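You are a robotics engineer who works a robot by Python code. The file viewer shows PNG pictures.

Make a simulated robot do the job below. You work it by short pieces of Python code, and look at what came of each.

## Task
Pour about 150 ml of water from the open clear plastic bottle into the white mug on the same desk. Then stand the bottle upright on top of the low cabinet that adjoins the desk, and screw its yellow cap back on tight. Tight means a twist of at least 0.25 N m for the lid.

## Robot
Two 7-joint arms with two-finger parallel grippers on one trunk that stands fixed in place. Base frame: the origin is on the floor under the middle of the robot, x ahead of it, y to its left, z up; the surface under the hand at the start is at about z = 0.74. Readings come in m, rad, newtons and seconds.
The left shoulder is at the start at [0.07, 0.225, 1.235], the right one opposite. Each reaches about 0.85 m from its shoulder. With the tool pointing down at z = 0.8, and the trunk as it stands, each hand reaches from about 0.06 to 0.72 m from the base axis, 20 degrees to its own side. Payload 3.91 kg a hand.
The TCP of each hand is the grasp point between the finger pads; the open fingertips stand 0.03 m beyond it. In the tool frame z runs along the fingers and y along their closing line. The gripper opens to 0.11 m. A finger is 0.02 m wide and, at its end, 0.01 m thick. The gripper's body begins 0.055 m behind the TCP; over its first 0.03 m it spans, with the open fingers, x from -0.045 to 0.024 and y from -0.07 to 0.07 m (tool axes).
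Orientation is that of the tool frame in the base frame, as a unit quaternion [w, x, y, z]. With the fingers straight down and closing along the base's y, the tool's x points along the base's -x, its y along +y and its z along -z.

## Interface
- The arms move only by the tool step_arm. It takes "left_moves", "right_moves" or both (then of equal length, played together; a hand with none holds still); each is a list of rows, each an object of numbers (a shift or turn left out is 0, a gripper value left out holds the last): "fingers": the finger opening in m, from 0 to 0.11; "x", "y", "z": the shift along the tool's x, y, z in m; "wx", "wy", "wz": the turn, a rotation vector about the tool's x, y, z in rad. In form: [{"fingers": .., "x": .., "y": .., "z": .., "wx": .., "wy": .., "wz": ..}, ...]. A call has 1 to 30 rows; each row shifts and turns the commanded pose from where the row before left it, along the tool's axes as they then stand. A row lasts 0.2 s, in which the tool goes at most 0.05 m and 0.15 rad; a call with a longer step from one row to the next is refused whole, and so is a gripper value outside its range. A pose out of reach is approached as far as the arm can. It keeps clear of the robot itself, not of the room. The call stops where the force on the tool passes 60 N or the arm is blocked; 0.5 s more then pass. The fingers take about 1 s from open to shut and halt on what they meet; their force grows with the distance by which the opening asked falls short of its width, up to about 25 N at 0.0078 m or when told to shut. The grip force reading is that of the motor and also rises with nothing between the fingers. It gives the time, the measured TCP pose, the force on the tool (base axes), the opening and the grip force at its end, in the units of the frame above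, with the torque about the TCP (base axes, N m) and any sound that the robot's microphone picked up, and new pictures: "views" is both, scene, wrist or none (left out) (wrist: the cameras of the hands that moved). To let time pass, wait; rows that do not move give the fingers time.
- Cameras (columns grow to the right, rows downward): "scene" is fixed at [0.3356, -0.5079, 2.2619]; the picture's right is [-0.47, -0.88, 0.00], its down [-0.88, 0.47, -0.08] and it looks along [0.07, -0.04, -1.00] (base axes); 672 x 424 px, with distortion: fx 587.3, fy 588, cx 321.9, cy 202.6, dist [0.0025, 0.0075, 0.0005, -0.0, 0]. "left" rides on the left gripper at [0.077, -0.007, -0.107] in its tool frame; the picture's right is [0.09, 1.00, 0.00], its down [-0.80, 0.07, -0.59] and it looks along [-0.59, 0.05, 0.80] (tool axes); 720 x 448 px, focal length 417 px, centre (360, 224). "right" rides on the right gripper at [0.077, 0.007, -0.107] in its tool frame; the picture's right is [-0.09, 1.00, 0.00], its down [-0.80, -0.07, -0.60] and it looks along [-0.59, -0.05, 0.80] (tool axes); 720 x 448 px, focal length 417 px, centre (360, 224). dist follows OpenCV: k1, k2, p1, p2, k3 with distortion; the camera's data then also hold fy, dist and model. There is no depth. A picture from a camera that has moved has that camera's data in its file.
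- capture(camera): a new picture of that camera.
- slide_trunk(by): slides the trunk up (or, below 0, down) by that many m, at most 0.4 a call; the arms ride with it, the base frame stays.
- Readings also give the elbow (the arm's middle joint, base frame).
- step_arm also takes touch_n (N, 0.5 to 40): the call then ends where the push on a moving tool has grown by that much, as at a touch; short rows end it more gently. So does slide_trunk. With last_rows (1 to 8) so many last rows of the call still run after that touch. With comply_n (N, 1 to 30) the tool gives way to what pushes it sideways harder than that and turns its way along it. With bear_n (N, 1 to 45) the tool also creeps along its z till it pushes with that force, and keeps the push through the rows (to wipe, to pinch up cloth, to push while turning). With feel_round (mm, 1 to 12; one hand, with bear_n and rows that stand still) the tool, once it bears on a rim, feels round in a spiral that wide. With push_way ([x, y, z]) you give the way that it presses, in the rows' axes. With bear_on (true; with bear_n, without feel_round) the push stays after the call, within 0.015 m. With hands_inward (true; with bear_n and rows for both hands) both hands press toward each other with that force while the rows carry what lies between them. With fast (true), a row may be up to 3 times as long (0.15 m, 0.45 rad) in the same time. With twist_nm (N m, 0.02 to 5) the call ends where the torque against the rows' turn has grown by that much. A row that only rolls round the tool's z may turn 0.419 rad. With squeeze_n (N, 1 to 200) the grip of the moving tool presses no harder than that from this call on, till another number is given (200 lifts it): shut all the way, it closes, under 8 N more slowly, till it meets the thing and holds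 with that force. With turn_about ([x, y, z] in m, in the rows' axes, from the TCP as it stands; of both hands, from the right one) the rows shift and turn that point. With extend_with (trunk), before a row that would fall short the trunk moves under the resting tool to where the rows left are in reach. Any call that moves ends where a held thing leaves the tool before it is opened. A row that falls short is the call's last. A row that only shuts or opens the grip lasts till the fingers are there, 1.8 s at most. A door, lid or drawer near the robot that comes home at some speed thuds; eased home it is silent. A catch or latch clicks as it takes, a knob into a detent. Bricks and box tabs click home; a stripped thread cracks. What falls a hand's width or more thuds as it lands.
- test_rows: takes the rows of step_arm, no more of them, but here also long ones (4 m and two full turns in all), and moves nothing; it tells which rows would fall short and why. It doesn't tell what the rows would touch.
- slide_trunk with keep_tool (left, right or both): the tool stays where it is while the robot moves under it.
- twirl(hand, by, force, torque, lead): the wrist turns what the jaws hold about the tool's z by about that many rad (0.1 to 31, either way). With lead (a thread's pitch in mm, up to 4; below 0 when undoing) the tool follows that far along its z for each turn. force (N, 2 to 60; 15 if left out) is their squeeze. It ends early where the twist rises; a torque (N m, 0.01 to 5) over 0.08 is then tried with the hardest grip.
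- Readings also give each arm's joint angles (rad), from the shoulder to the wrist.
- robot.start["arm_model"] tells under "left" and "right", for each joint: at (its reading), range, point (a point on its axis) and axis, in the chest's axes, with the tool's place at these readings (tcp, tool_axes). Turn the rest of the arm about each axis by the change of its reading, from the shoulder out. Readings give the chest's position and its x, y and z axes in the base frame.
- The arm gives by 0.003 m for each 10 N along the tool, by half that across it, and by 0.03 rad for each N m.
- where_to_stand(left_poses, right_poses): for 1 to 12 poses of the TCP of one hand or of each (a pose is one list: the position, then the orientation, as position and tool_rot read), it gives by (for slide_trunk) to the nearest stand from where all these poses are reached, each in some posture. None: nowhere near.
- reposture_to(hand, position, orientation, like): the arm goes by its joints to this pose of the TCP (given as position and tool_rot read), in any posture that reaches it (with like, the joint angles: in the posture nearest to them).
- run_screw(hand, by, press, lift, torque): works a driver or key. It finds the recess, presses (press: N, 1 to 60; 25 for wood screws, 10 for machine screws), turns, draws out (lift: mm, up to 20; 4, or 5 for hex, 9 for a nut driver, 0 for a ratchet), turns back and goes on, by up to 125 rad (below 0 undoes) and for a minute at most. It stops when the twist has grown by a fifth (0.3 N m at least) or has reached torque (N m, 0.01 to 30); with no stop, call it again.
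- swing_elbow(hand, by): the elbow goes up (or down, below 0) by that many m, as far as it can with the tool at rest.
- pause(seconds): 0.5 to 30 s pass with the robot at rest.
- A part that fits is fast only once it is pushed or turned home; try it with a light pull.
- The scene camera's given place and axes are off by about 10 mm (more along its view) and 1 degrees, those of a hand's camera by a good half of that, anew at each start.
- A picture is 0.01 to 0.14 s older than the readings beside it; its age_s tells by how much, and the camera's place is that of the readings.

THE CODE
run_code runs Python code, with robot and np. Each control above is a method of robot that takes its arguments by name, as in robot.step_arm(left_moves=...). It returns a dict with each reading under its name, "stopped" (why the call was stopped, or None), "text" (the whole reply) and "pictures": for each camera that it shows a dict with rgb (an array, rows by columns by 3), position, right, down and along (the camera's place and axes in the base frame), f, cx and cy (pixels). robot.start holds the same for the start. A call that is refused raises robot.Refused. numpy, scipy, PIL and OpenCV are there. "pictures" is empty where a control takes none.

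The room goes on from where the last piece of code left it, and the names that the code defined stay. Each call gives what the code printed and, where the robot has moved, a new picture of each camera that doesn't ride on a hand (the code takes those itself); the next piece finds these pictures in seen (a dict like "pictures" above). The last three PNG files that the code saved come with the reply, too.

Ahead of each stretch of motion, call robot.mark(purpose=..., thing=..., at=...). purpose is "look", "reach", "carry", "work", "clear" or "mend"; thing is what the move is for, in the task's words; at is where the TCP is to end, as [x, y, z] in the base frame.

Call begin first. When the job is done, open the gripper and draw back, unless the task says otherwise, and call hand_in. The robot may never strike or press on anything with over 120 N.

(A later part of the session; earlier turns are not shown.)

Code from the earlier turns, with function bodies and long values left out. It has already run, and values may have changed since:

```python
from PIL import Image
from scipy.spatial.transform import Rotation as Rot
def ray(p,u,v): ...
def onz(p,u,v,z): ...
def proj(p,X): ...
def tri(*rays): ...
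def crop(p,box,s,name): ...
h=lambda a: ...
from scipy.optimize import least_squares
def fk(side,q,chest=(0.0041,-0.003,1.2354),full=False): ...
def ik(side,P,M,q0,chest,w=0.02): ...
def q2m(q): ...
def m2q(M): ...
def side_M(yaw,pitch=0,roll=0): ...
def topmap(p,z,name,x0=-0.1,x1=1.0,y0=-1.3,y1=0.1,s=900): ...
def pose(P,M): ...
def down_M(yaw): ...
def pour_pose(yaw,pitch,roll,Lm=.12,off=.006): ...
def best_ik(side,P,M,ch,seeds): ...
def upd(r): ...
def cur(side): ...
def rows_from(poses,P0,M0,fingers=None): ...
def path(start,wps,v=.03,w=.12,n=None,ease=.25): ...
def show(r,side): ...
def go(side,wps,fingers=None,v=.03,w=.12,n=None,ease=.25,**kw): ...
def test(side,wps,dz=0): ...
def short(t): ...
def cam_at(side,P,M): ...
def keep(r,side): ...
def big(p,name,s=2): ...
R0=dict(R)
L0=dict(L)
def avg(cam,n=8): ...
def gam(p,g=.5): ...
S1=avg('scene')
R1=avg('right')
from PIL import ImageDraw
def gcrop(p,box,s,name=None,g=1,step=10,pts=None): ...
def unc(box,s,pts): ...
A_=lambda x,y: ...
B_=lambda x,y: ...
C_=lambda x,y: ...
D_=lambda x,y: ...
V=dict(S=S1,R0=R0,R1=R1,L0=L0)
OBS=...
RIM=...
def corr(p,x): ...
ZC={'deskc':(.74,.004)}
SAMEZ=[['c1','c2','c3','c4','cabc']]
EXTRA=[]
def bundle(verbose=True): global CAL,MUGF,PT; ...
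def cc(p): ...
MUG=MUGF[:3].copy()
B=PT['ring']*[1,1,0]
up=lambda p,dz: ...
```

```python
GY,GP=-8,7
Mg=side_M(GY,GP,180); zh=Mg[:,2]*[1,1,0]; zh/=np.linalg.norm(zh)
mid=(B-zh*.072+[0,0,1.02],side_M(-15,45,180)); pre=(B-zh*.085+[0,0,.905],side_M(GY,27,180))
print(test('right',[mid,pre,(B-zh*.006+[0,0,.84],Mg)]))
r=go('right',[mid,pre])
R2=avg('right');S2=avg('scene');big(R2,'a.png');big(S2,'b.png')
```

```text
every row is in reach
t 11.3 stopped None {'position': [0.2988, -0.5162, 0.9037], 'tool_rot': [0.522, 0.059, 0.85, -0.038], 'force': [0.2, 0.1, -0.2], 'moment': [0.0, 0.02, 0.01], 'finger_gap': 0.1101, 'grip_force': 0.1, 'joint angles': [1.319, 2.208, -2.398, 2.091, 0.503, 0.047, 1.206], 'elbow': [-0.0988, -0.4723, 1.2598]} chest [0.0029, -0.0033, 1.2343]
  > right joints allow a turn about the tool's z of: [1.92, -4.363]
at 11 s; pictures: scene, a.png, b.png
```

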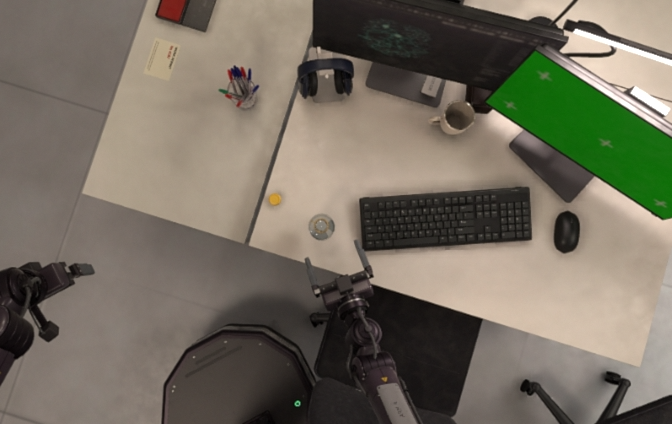

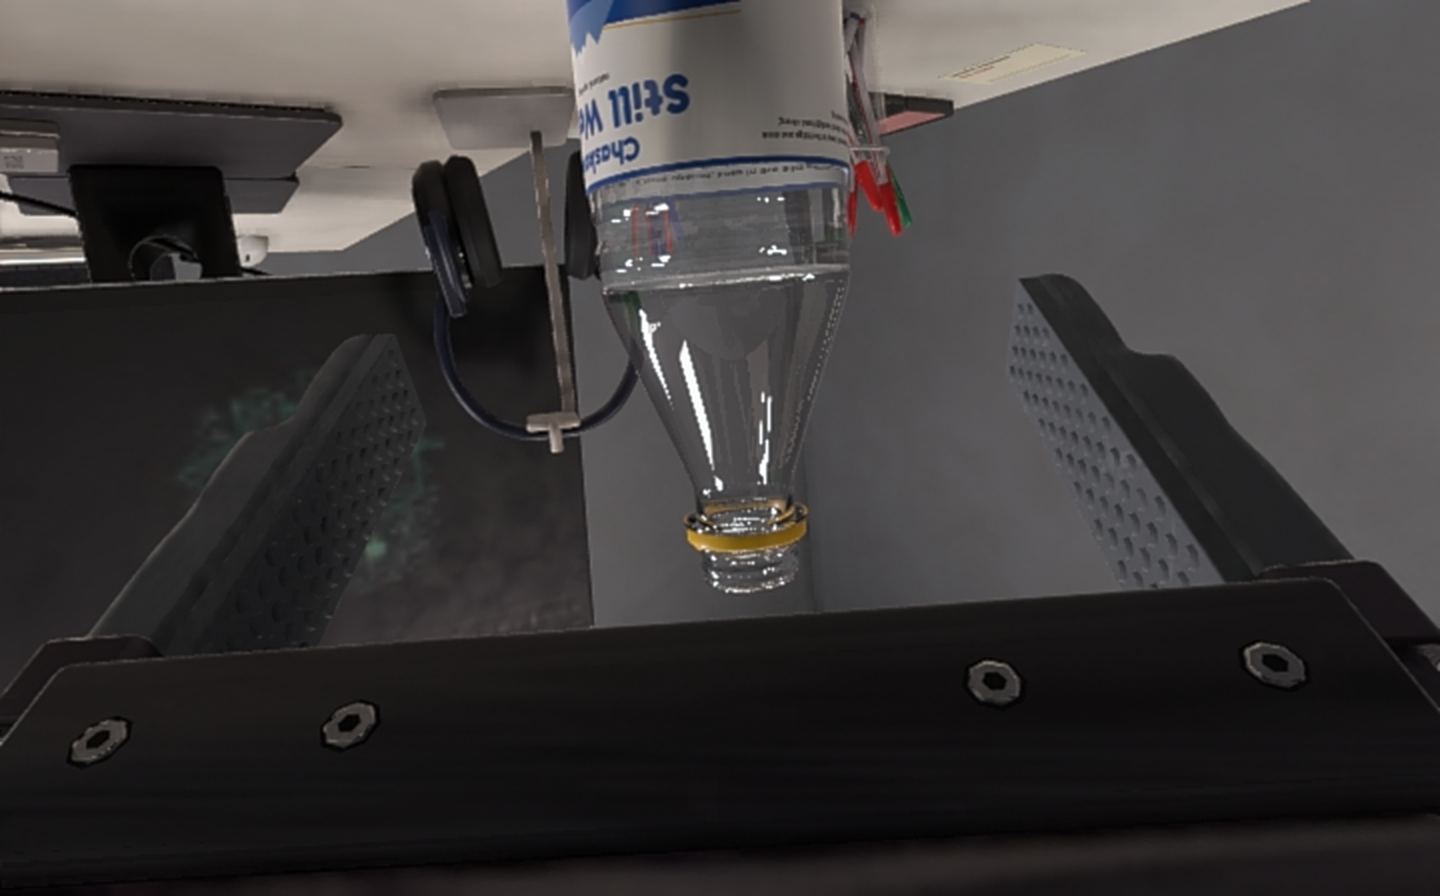

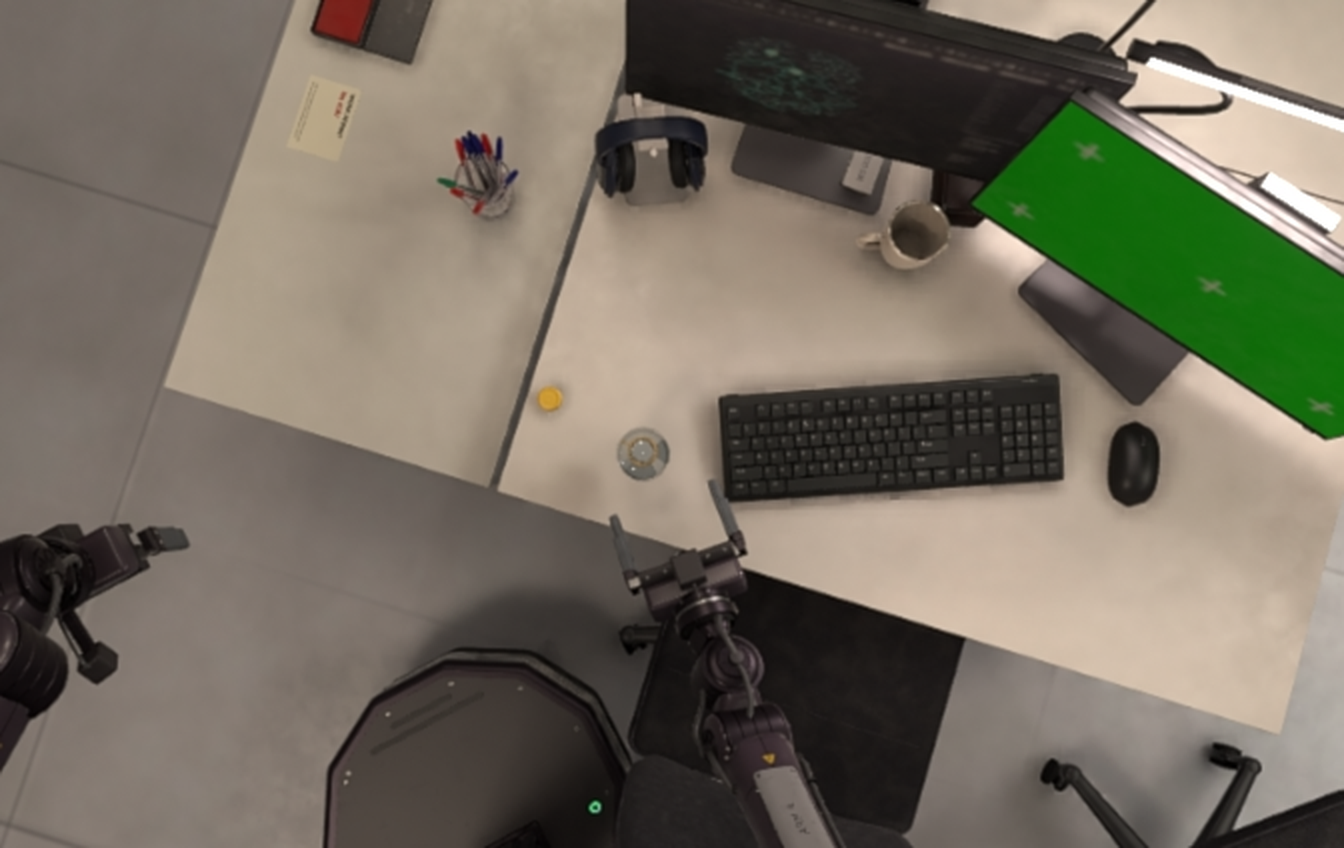

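```python
gcrop(R2,(280,80,470,310),5,'a.png',.6);gcrop(R2,(330,235,420,305),14,'b.png',.6);gcrop(R2,(420,0,560,130),8,'c.png',.7)
print({k:proj(cc(R2),PT[k]).round(1).tolist() for k in ('peg','c1','c2','c3','c4','moncorner','drv1','ring')})
```

```text
{'peg': [276.3, 224.4], 'c1': [492.6, 40.0], 'c2': [467.0, 36.9], 'c3': [516.7, 18.7], 'c4': [543.0, 23.2], 'moncorner': [280.7, 130.2], 'drv1': [26.2, 74.4], 'ring': [370.4, 256.5]}
at 11 s; pictures: a.png, b.png, c.png
```

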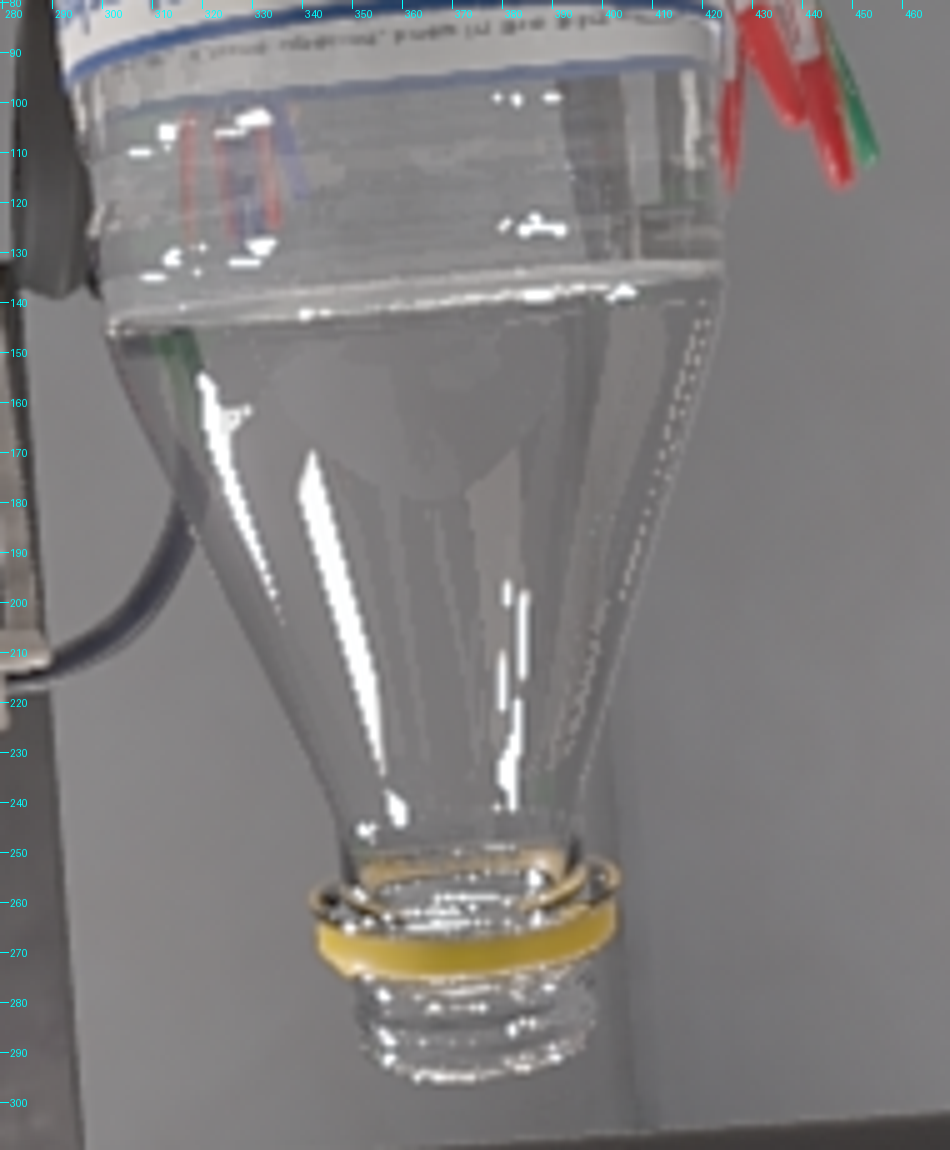

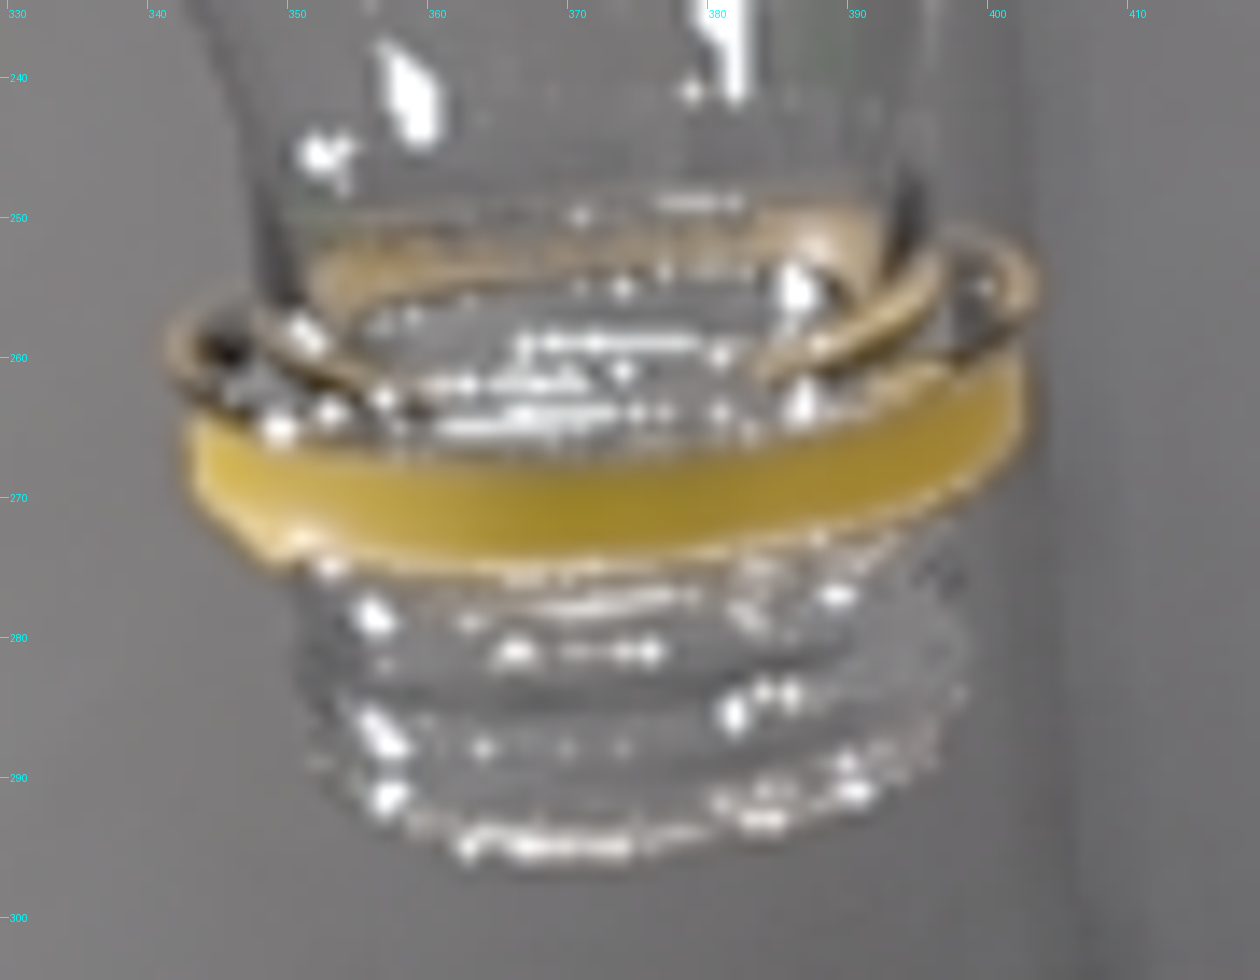

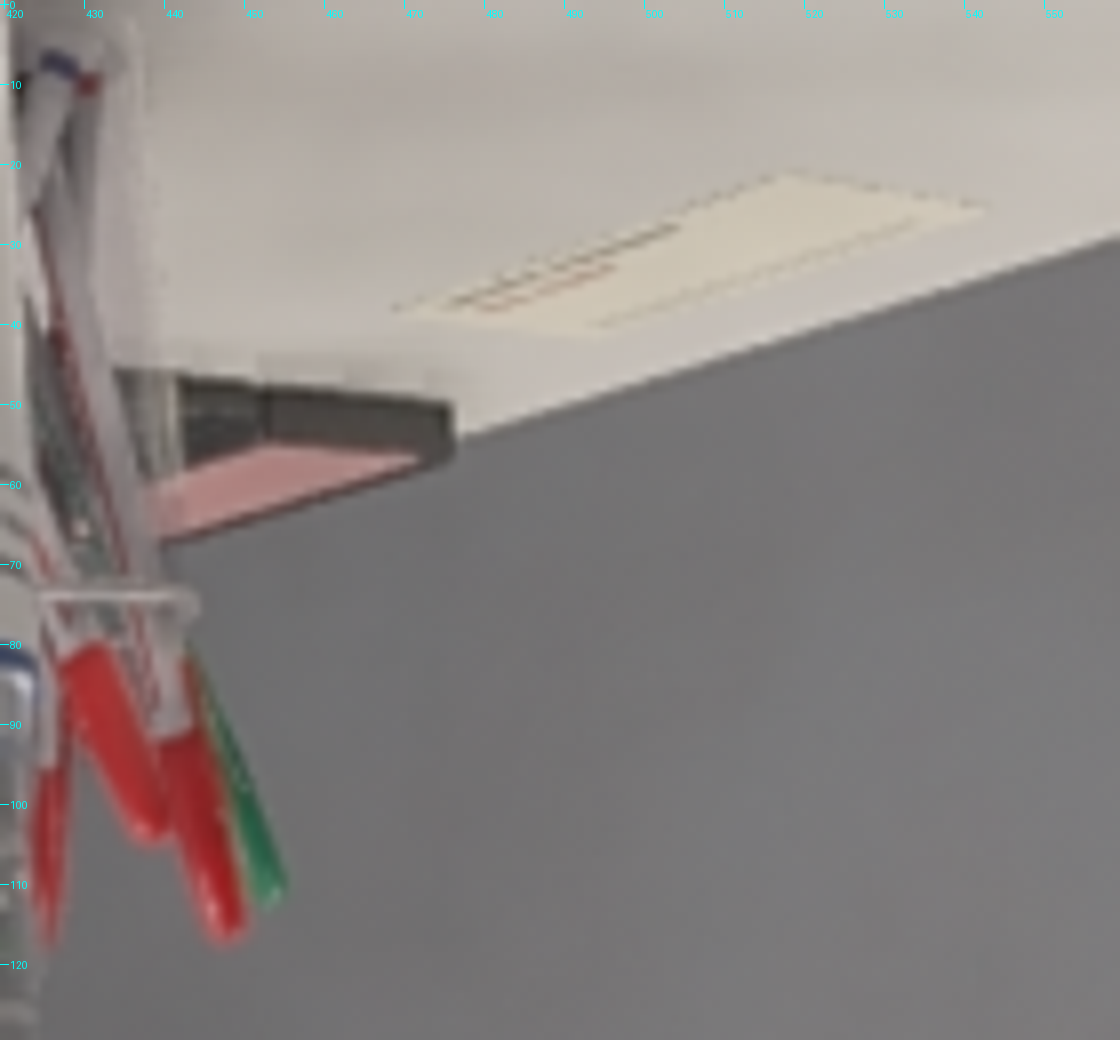

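```python
V['R2']=R2
E_=lambda x,y:unc((420,0),8,[(x,y)])[0]
OBS['c1']['R2']=E_(592,340);OBS['c2']['R2']=E_(383,313);OBS['c3']['R2']=E_(782,171);OBS['c4']['R2']=E_(994,208)
OBS['peg']['R2']=h((557,448));OBS['ring']['R2']=(372.7,262.5);OBS['drv1']['R2']=h((57,149))
OBS['pg']={'S':B_(534,481),'R2':E_(273,905)}
bundle()
B=PT['ring']*[1,1,0];MUG=MUGF[:3].copy()
def sil(p,u,v,B):
    o,d=ray(p,u,v); t=((B-o)[:2]@d[:2])/(d[:2]@d[:2]); X=o+t*d
    return X[2],np.sign(np.cross(d,X-B*[1,1,0]-[0,0,X[2]])[2])*np.linalg.norm((X-B)[:2])
W=cc(R2)
for u in [(283,2),(420,2),(292,92),(423.5,82),(297,115),(423,105),(300.5,145),(424.3,134),(305,160),(422,152),(318,186),(414,177),(333,216),(403,210),(346,243),(395.5,240),(343,268),(402.5,263),(350.5,282),(398.5,281),(352,289.5),(396.5,286)]:
    print(u,np.round(sil(W,*u,B),4))
print('top near',onz(W,372,295.5,.95),[ (z,proj(W,B-zh*.0122+[0,0,z]).round(1).tolist()) for z in (.948,.95,.952,.954)])
```

```text
cost 14.21345410424133 {'scene': array([ 0.0021, -0.0053,  0.0123,  0.0073,  0.0007,  0.0032]), 'right': array([-0.0001,  0.0016, -0.0014, -0.0081,  0.003 ,  0.0051]), 'left': array([ 0.0033,  0.0012, -0.0003, -0.0013,  0.0046,  0.0021])} 
mug [ 0.4667 -0.9557  0.8381  0.0387] [0.0013 0.0032 0.0019 0.0004]
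drv1 [ 0.5761 -0.9195  0.7655] [0.0013 0.0026 0.0011] {'S': [0.1, -0.1], 'R1': [0.3, 0.0], 'R0': [0.0, -0.1], 'R2': [-0.1, 0.1]}
drv2 [ 0.5451 -0.9459  0.7663] [0.0019 0.0037 0.003 ] {'S': [-0.3, -0.2], 'R1': [-0.2, -0.0]}
green [ 0.4648 -1.0247  0.8509] [0.0015 0.0039 0.0023] {'S': [0.0, 0.0], 'R1': [0.0, 0.0]}
c1 [ 1.0677 -0.3641  0.6846] [0.0034 0.0025 0.0019] {'S': [-0.2, 0.4], 'R1': [0.1, 0.4], 'R2': [-0.3, -0.2]}
c2 [ 1.017  -0.417   0.6845] [0.0031 0.0023 0.0019] {'S': [0.0, 0.2], 'R1': [-0.1, 0.2], 'R2': [0.1, 0.1]}
c3 [ 0.9412 -0.3427  0.6845] [0.0027 0.0024 0.0019] {'S': [0.1, 0.1], 'R1': [0.1, 0.2], 'R2': [-0.0, -0.0]}
c4 [ 0.9931 -0.2892  0.6845] [0.0029 0.0027 0.0019] {'S': [-0.1, 0.1], 'R1': [0.4, 0.1], 'L0': [-0.3, -0.0], 'R2': [-0.2, -0.1]}
peg [ 0.6772 -0.6951  0.9615] [0.0017 0.0022 0.0014] {'S': [-0.1, -0.2], 'R1': [0.8, -0.4], 'R2': [-1.1, 0.4]}
post [ 0.7424 -0.7098  0.9584] [0.0024 0.0023 0.0018] {'S': [0.3, -0.0], 'R1': [0.1, -0.0]}
moncorner [ 0.7923 -0.7173  0.8353] [0.0027 0.0024 0.0024] {'S': [0.2, -0.0], 'R1': [0.1, -0.0]}
p1 [ 0.7704 -0.5498  0.8274] [0.0026 0.0021 0.0023] {'S': [-0.1, 0.0], 'R1': [0.5, -0.2], 'R0': [-0.8, 0.1]}
p2 [ 0.8197 -0.5517  0.8234] [0.0029 0.0021 0.0023] {'S': [0.2, -0.1], 'R1': [0.1, -0.0]}
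p3 [ 0.8293 -0.5361  0.8303] [0.0028 0.0021 0.0023] {'S': [0.1, -0.0], 'R1': [0.1, -0.0]}
cap [ 0.5052 -0.4524  0.752 ] [0.0018 0.0019 0.0043] {'S': [0.2, 0.1], 'R0': [0.1, 0.1]}
deskc [ 0.4334 -0.3357  0.7404] [0.0013 0.0022 0.0037] {'S': [-0.1, -0.1], 'R0': [-0.0, -0.1]}
cabc [0.7743 0.0059 0.6847] [0.0021 0.0032 0.0019] {'S': [-0.3, -0.2], 'L0': [0.3, -0.1], 'R0': [-0.6, -0.3]}
kbd [ 0.4053 -0.6491  0.7532] [0.0014 0.0028 0.0067] {'S': [-0.2, -0.2], 'R0': [-0.1, -0.1]}
ring [ 0.382  -0.5249  0.9396] [0.0008 0.0019 0.0015] {'S': [-0.0, 0.1], 'R0': [0.3, 0.0], 'R2': [-0.2, 0.0]}
pg [ 0.8049 -0.4585  0.8326] [0.0024 0.0021 0.0014] {'S': [0.1, -0.0], 'R2': [0.1, -0.0]}
(283, 2) [ 0.8088 -0.0325]
(420, 2) [0.8144 0.0325]
(292, 92) [ 0.8499 -0.0328]
(423.5, 82) [0.8506 0.0321]
(297, 115) [ 0.8609 -0.0315]
(423, 105) [0.8613 0.0312]
(300.5, 145) [ 0.8754 -0.0313]
(424.3, 134) [0.8752 0.031 ]
(305, 160) [ 0.883  -0.0299]
(422, 152) [0.8839 0.0294]
(318, 186) [ 0.8966 -0.0247]
(414, 177) [0.8961 0.0247]
(333, 216) [ 0.9128 -0.0185]
(403, 210) [0.9126 0.018 ]
(346, 243) [ 0.9277 -0.0131]
(395.5, 240) [0.9282 0.013 ]
(343, 268) [ 0.941  -0.0159]
(402.5, 263) [0.9408 0.0159]
(350.5, 282) [ 0.9491 -0.0126]
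(398.5, 281) [0.9506 0.0131]
(352, 289.5) [ 0.9534 -0.0121]
(396.5, 286) [0.9533 0.0118]
top near [ 0.3595 -0.5227  0.95  ] [(0.948, [373.7, 284.8]), (0.95, [374.0, 288.6]), (0.952, [374.3, 292.4]), (0.954, [374.6, 296.1])]
at 11 s; pictures: none, as the robot has not moved
```

```python
Z0=.741;ZTOP=.9535
prof=np.array([(.743,.022),(.748,.028),(.756,.031),(.80,.0315),(.85,.0315),(.861,.0309),(.875,.0308),(.8835,.0292),(.896,.0243),(.9127,.0178),(.928,.0125),(.934,.0108),(ZTOP,.0108)])
g=np.arange(-.032,.0321,.001);zz=np.arange(.7435,ZTOP,.001)
GX,GYY,GZ=np.meshgrid(g,g,zz,indexing='ij');ins=np.hypot(GX,GYY)<np.interp(GZ,*prof.T);VX,VZ=GX[ins],GZ[ins]
def vol_at(th,head=0):
    t=np.radians(th);return (((VZ-ZTOP)*np.cos(t)-(VX-.0108)*np.sin(t))<head).sum()/1000
print('total',ins.sum()/1000,'fill',(VZ<.8755).sum()/1000)
for th in range(60,94,2): print(th,[round(vol_at(th,hh)) for hh in (0,.002,.005)])
GP=8;Mg=side_M(GY,GP,180);ZG=.837
Pg=B-zh*.008+[0,0,ZG]
mid=(B-zh*.045+[0,0,.858],side_M(GY,16,180))
t=test('right',[mid,(Pg,Mg),(Pg+[0,0,.05],Mg)]);print(t)
if t.startswith('every'):
    robot.mark(purpose='reach',thing='open clear plastic bottle',at=Pg.tolist())
    r=go('right',[mid,(Pg,Mg)],fingers=.09,v=.02,w=.08)
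    r=upd(robot.pause(seconds=3));show(r,'right')
    R3=avg('right',4);S3=avg('scene',4);big(R3,'a.png');gcrop(S3,(270,180,380,290),9,'b.png',.7)
```

```text
total 494.93 fill 398.656
60 [486, 489, 491]
62 [483, 487, 491]
64 [479, 484, 489]
66 [474, 479, 487]
68 [467, 474, 482]
70 [458, 466, 477]
72 [447, 456, 469]
74 [432, 443, 459]
76 [413, 426, 445]
78 [387, 403, 425]
80 [352, 371, 398]
82 [311, 331, 362]
84 [267, 288, 320]
86 [221, 243, 275]
88 [176, 197, 229]
90 [135, 155, 187]
92 [91, 110, 140]
every row is in reach
t 13.7 stopped None {'position': [0.3747, -0.5228, 0.8375], 'tool_rot': [0.656, 0.053, 0.752, -0.046], 'force': [0.0, -0.1, -0.9], 'moment': [0.02, 0.02, 0.01], 'finger_gap': 0.0901, 'grip_force': 0.0, 'joint angles': [0.689, 1.321, -2.288, 1.47, 1.471, -0.311, 1.515], 'elbow': [0.1153, -0.5136, 1.1587]} chest [0.0045, -0.0017, 1.2354]
  > right joints allow a turn about the tool's z of: [1.396, -4.538]
t 16.7 stopped None {'position': [0.3747, -0.5229, 0.8375], 'tool_rot': [0.656, 0.053, 0.751, -0.047], 'force': [-0.1, -0.8, -0.3], 'mean force': [0.01, -0.05, -0.15], 'moment': [-0.01, -0.01, -0.03], 'finger_gap': 0.0901, 'grip_force': 0.1, 'joint angles': [0.689, 1.321, -2.288, 1.47, 1.471, -0.311, 1.515], 'elbow': [0.1153, -0.5136, 1.1587]} chest [0.0046, -0.0017, 1.2354]
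at 17 s; pictures: scene, a.png, b.png
```

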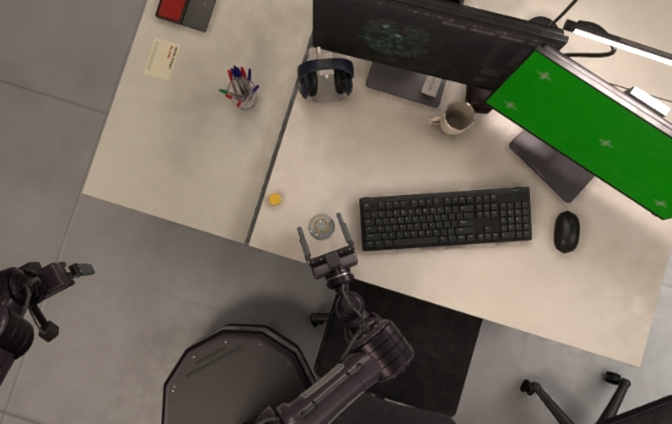

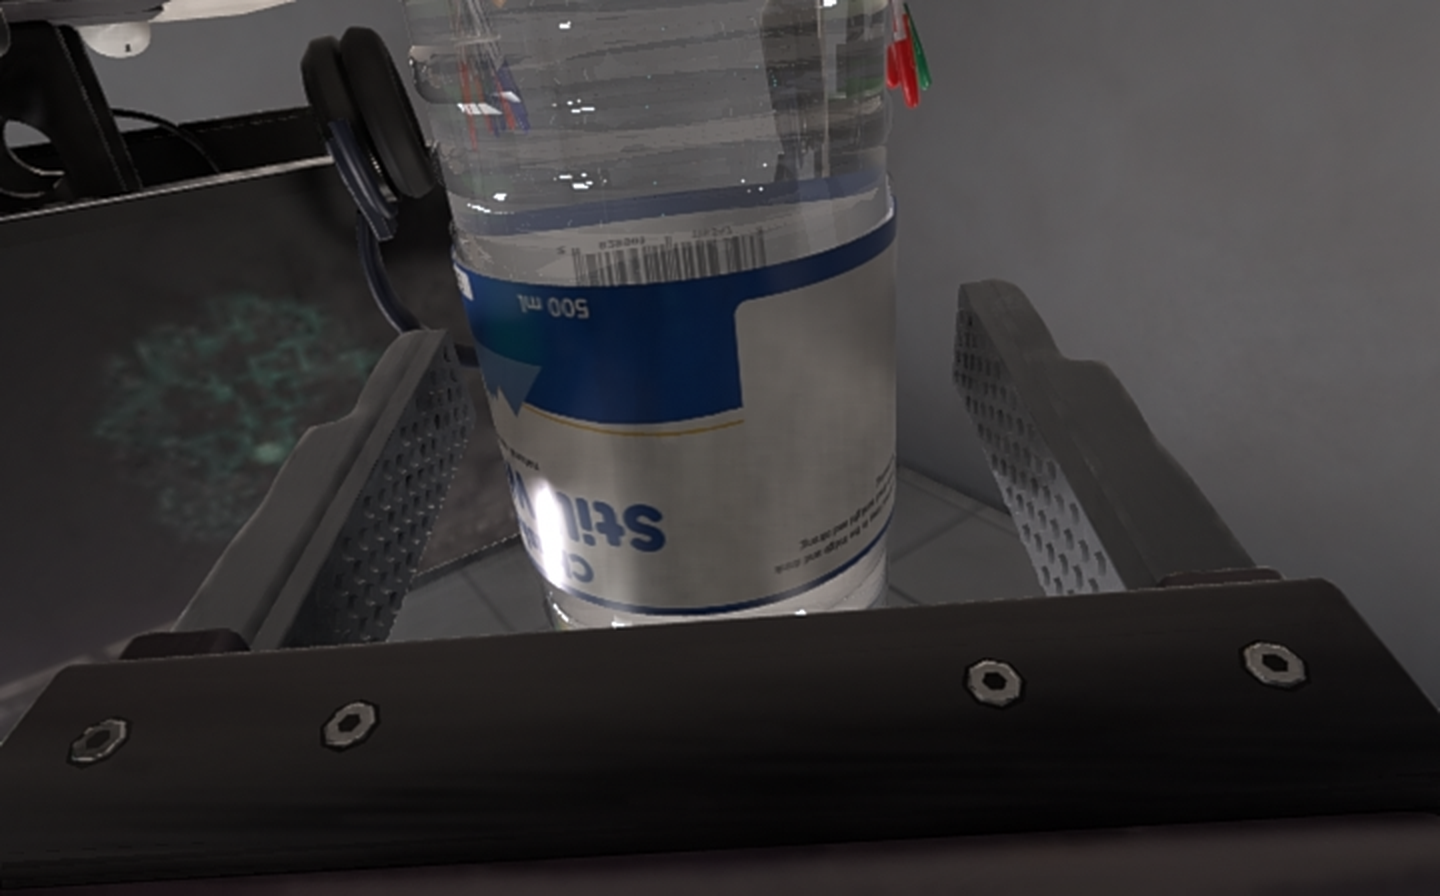

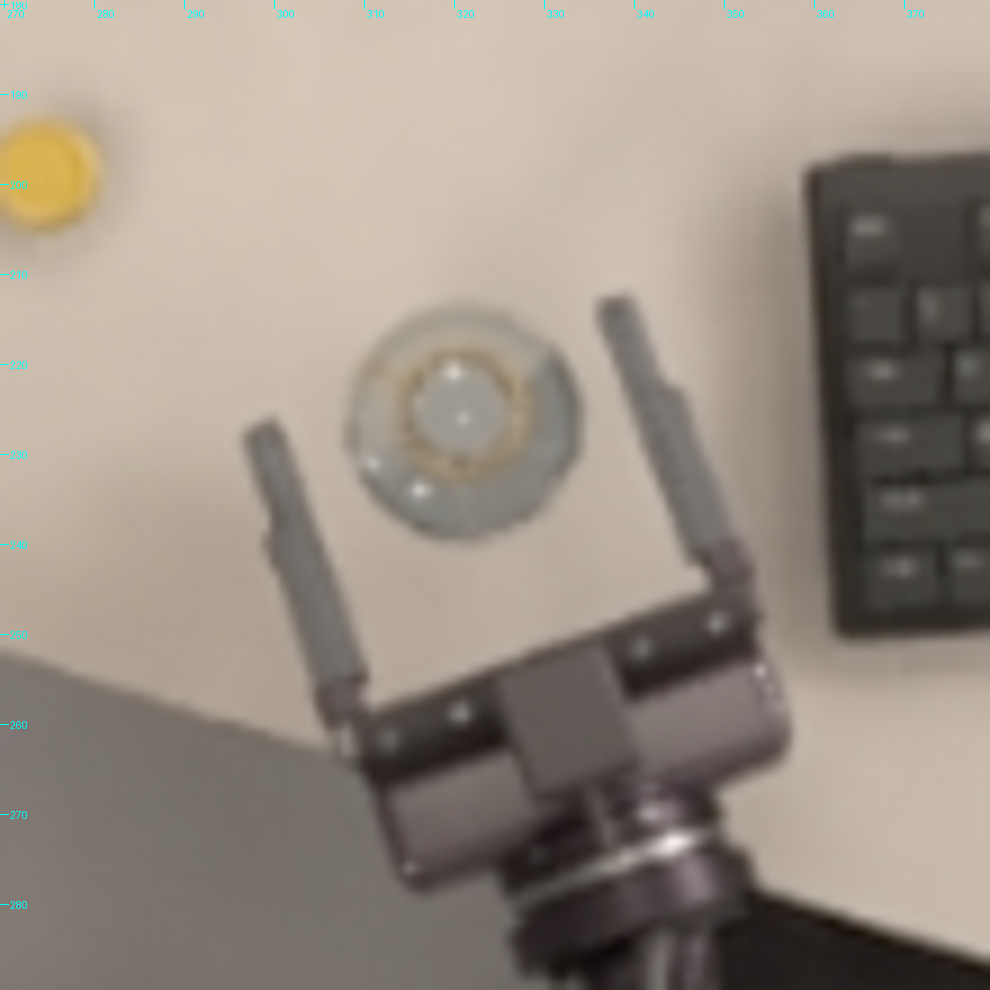

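```python
r=upd(robot.step_arm(right_moves=[dict(fingers=0,y=-.001)],squeeze_n=15));show(r,'right')
R4=avg('right',4);S4=avg('scene',6);big(R4,'a.png');gcrop(S4,(270,180,380,290),9,'b.png',.7);gcrop(S4,(250,280,500,424),6,'c.png',.5)
Pg,Mgm=cur('right')
AX=Mgm.T@np.array([0,0,1.]); MOUTH=Mgm.T@(B+[0,0,ZTOP]-Pg); print(AX,MOUTH)
```

```text
t 18.0 stopped None {'position': [0.3732, -0.5243, 0.8376], 'tool_rot': [0.655, 0.052, 0.753, -0.044], 'force': [1.0, -1.0, 0.0], 'moment': [-0.04, -0.02, -0.03], 'finger_gap': 0.0623, 'grip_force': 10.4, 'joint angles': [0.691, 1.328, -2.286, 1.471, 1.464, -0.305, 1.522], 'elbow': [0.116, -0.5136, 1.1595]} chest [0.0047, -0.0016, 1.2354]
  > right joints allow a turn about the tool's z of: [1.396, -4.538]
[-0.9903  0.0019 -0.1387] [-0.116   0.0009 -0.0073]
at 18 s; pictures: scene, a.png, b.png, c.png
```

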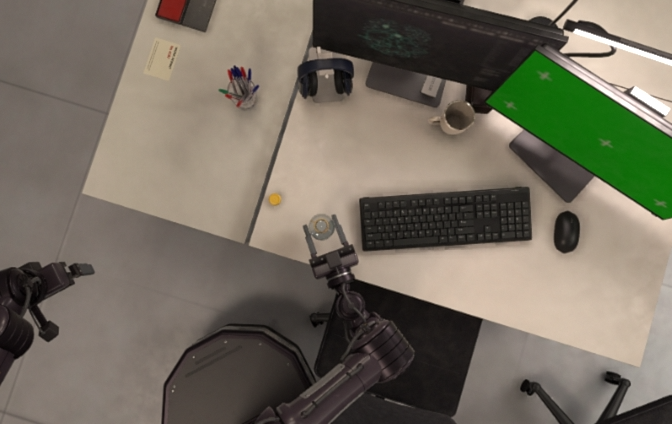

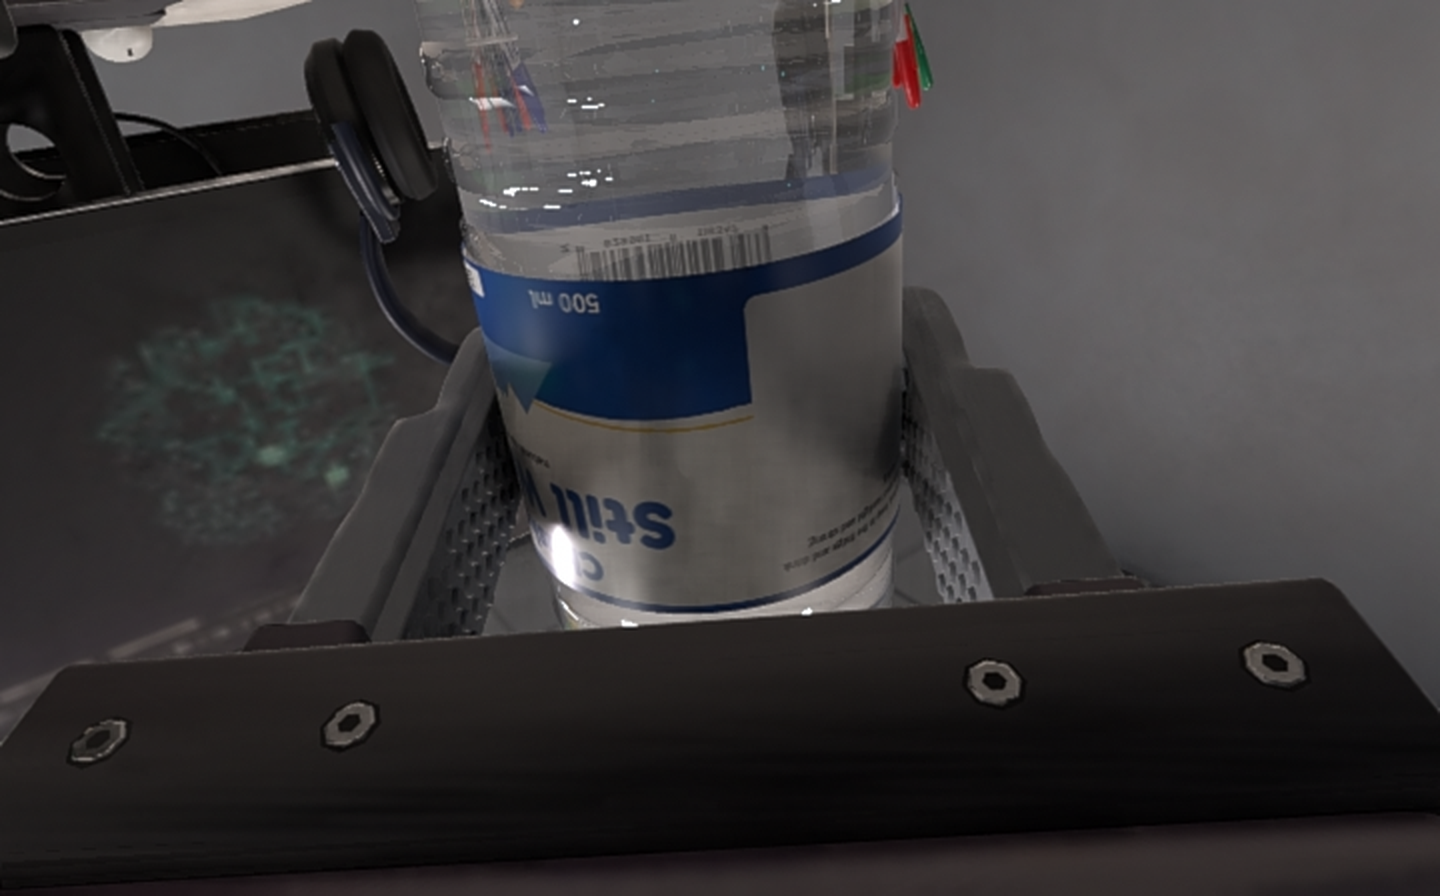

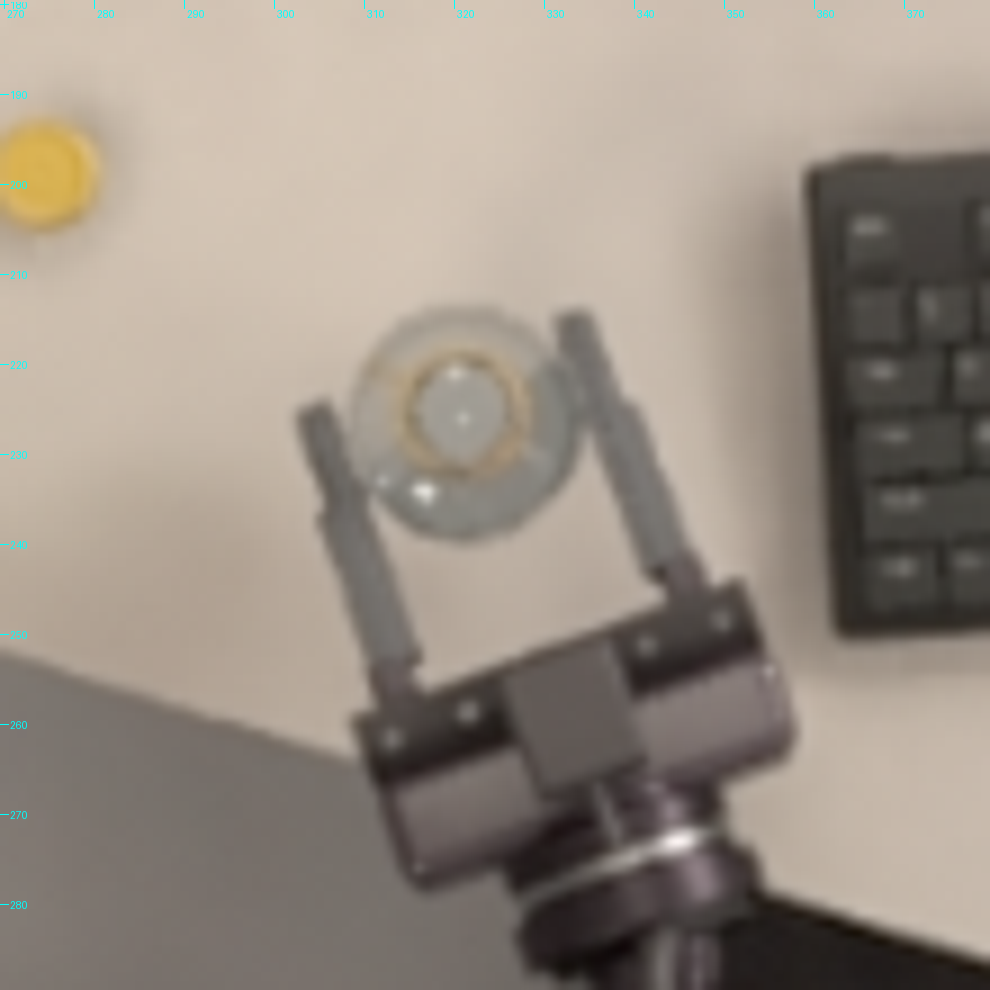

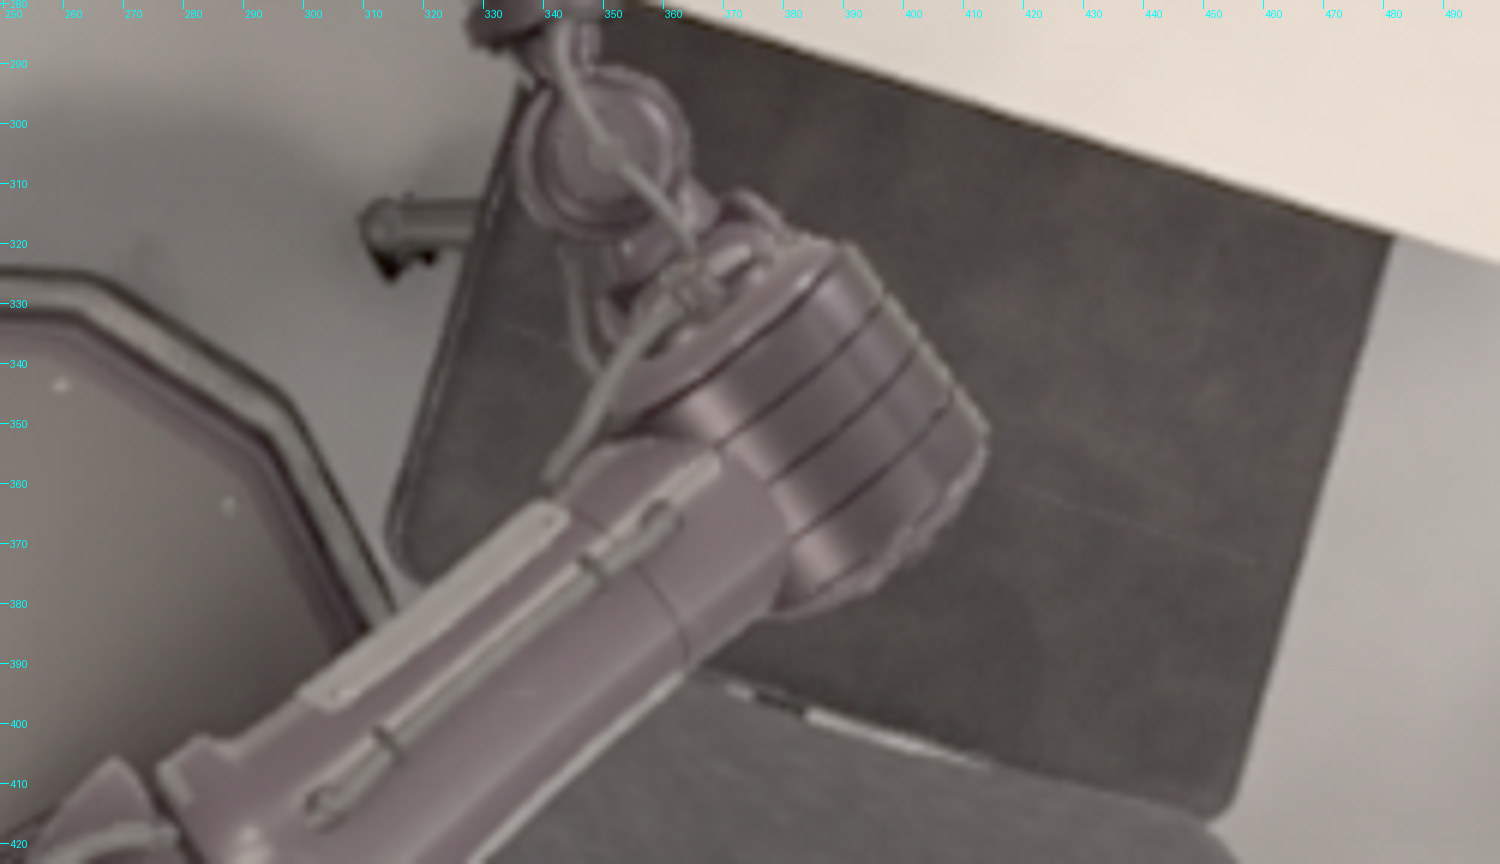

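```python
MOUTH=np.array([-0.116,0.0002,-0.0062])
def Rz(a): return Rot.from_euler('z',a,degrees=True).as_matrix()
def upM(psi): return Rz(psi-GY)@Mgm
PHI=8;DEL=16
def tiltM(th,phi=None,de=None):
    phi=PHI if phi is None else phi; de=DEL if de is None else de
    ax=Rz(phi)@[0,1,0]; return Rot.from_rotvec(ax*np.radians(th)).as_matrix()@upM(phi-90+de)
def lip_of(P,M):
    a=M@AX; dn=np.array([0,0,-1.])+a*a[2]; dn/=np.linalg.norm(dn)+1e-9
    return P+M@MOUTH+.012*dn,np.degrees(np.arccos(min(1,a[2])))
AIM=MUG-Rz(PHI)@[.009,0,0]
def pourP(th,zl):
    M=tiltM(th); l,_=lip_of(np.zeros(3),M); return np.r_[AIM[:2],zl]-l,M
lift=(Pg+[.003,-.004,.045],upM(GY-1)); c0=(np.array([.41,-.68,.905]),upM(-32)); c1=(np.array([.368,-.85,.905]),upM(PHI-90+DEL+3))
seq=[(np.array([.362,-.915,.895]),tiltM(28)),pourP(55,.925),pourP(66,.893),pourP(72,.873),pourP(80,.86),pourP(92,.86)]
for p in seq: print(p[0],lip_of(*p))
for dz in (.12,.15,.18): print(dz,test('right',[lift,c0,c1,up(c1,dz)]+[up(p,dz) for p in seq]))
t=test('right',[lift,c0,c1,up(c1,.18)]+[up(p,.18) for p in seq])
if t.startswith('every'):
    robot.mark(purpose='carry',thing='open clear plastic bottle',at=c1[0].tolist())
    r=go('right',[lift,c0,c1],v=.025,w=.08)
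    R5=avg('right',4);big(R5,'a.png')
```

```text
[ 0.362 -0.915  0.895] (array([ 0.43  , -0.9151,  0.9903]), np.float64(27.999999999999996))
[ 0.3542 -0.9619  0.8707] (array([ 0.4578, -0.957 ,  0.925 ]), np.float64(55.00000000000001))
[ 0.3458 -0.9631  0.8594] (array([ 0.4578, -0.957 ,  0.893 ]), np.float64(65.99999999999999))
[ 0.343  -0.9635  0.8513] (array([ 0.4578, -0.957 ,  0.873 ]), np.float64(71.99999999999999))
[ 0.3411 -0.9637  0.8544] (array([ 0.4578, -0.957 ,  0.86  ]), np.float64(80.0))
[ 0.3425 -0.9635  0.8788] (array([ 0.4578, -0.957 ,  0.86  ]), np.float64(91.99999999999999))
0.12 every row is in reach
0.15 every row is in reach
0.18 every row is in reach
t 23.3 stopped None {'position': [0.3695, -0.8516, 0.9055], 'tool_rot': [0.56, 0.392, 0.644, -0.343], 'force': [-0.4, -0.2, -3.8], 'moment': [0.04, 0.01, 0.02], 'finger_gap': 0.0617, 'grip_force': 14.5, 'joint angles': [0.675, 1.477, -1.747, 1.07, 0.45, -0.752, 2.231], 'elbow': [0.0986, -0.5245, 1.1994]} chest [0.0047, -0.0049, 1.2354]
  > right joints allow a turn about the tool's z of: [0.698, -5.411]
at 23 s; pictures: scene, a.png
```

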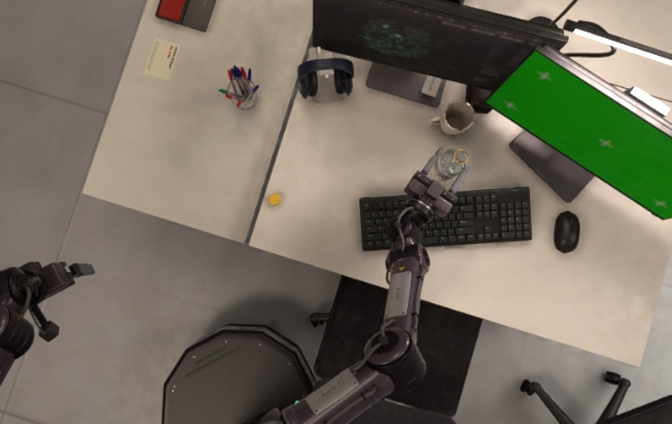

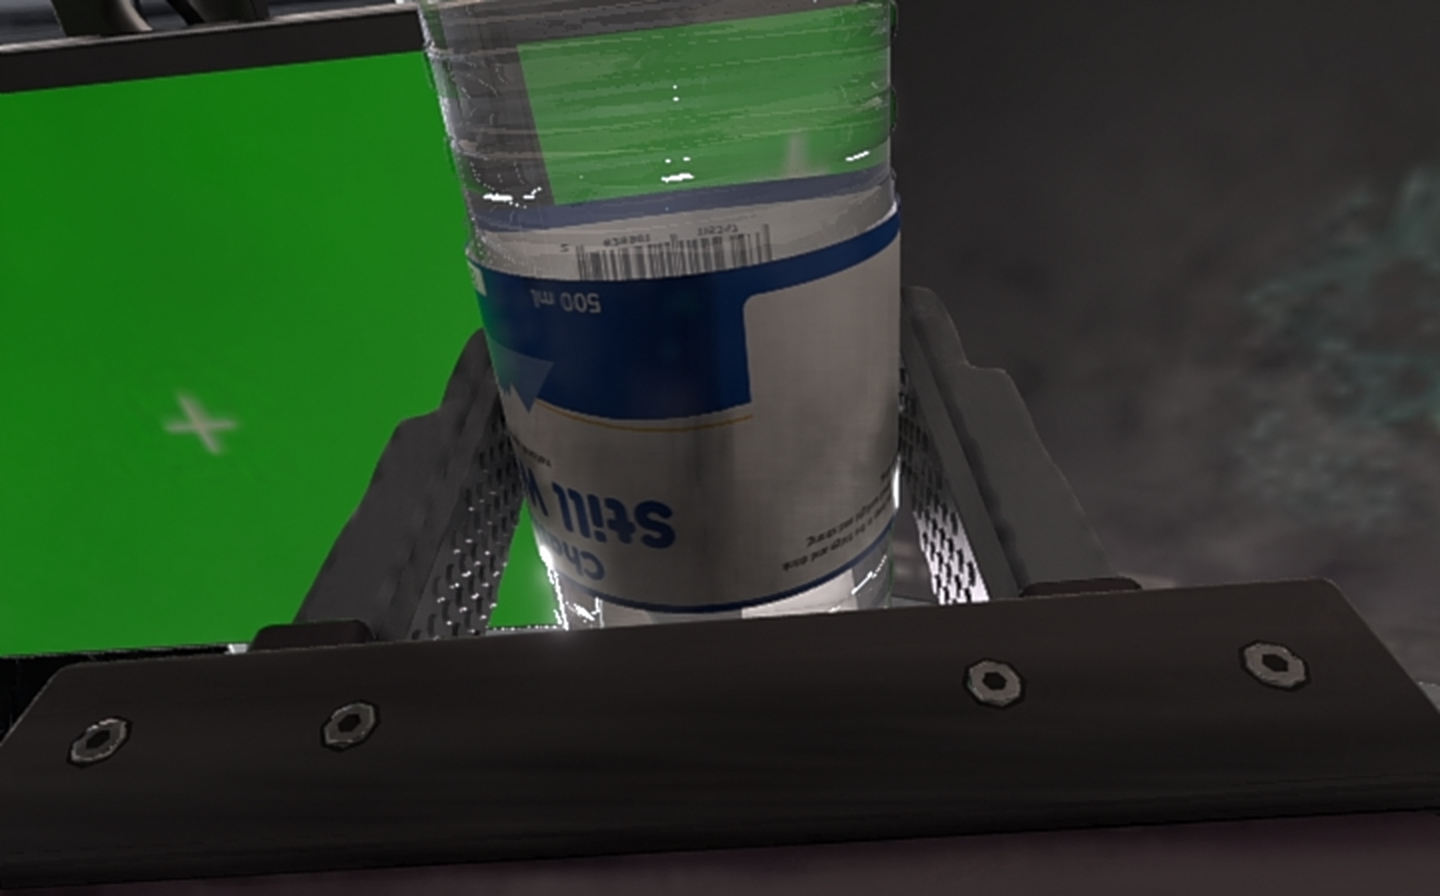

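```python
r=upd(robot.slide_trunk(by=-.18,keep_tool='right'));show(r,'right');print(r['left_position'])
r=upd(robot.pause(seconds=6));show(r,'right');W_up=-r['right_mean force'][2]
S5=avg('scene',6)
P,M=cur('right')
def circ(C,a,r,n=16):
    e1=np.cross(a,[1,.1,0]);e1/=np.linalg.norm(e1);e2=np.cross(a,e1);t=np.linspace(0,2*np.pi,n,endpoint=False)
    return C+r*(np.outer(np.cos(t),e1)+np.outer(np.sin(t),e2))
gcrop(S5,(400,90,510,220),8,'a.png',.7,pts=proj(cc(S5),np.r_[circ(P+M@(MOUTH-AX*.014),M@AX,.016),circ(MUG,[0,0,1],.0387)]))
print(lip_of(P,M),test('right',seq))
```

```text
t 26.5 stopped None {'position': [0.3684, -0.8499, 0.9068], 'tool_rot': [0.56, 0.392, 0.644, -0.343], 'force': [-0.6, -0.7, -3.8], 'moment': [0.02, 0.04, -0.02], 'finger_gap': 0.0617, 'grip_force': 14.2, 'joint angles': [0.881, 1.909, -1.492, 1.485, 0.168, -0.675, 2.023], 'elbow': [0.0097, -0.5156, 1.1068]} chest [0.0031, -0.0048, 1.0551]
[0.5158, -0.0196, 0.9456]
t 32.5 stopped None {'position': [0.3672, -0.8505, 0.9062], 'tool_rot': [0.56, 0.392, 0.643, -0.344], 'force': [-0.3, -0.1, -4.6], 'mean force': [0.02, -0.03, -4.04], 'moment': [0.06, 0.03, -0.03], 'finger_gap': 0.0617, 'grip_force': 14.2, 'joint angles': [0.88, 1.908, -1.492, 1.485, 0.169, -0.677, 2.023], 'elbow': [0.0097, -0.5156, 1.1068]} chest [0.0031, -0.0047, 1.0551]
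(array([ 0.378 , -0.8483,  1.0219]), np.float64(0.3555724395827022)) every row is in reach
at 33 s; pictures: scene, a.png
```

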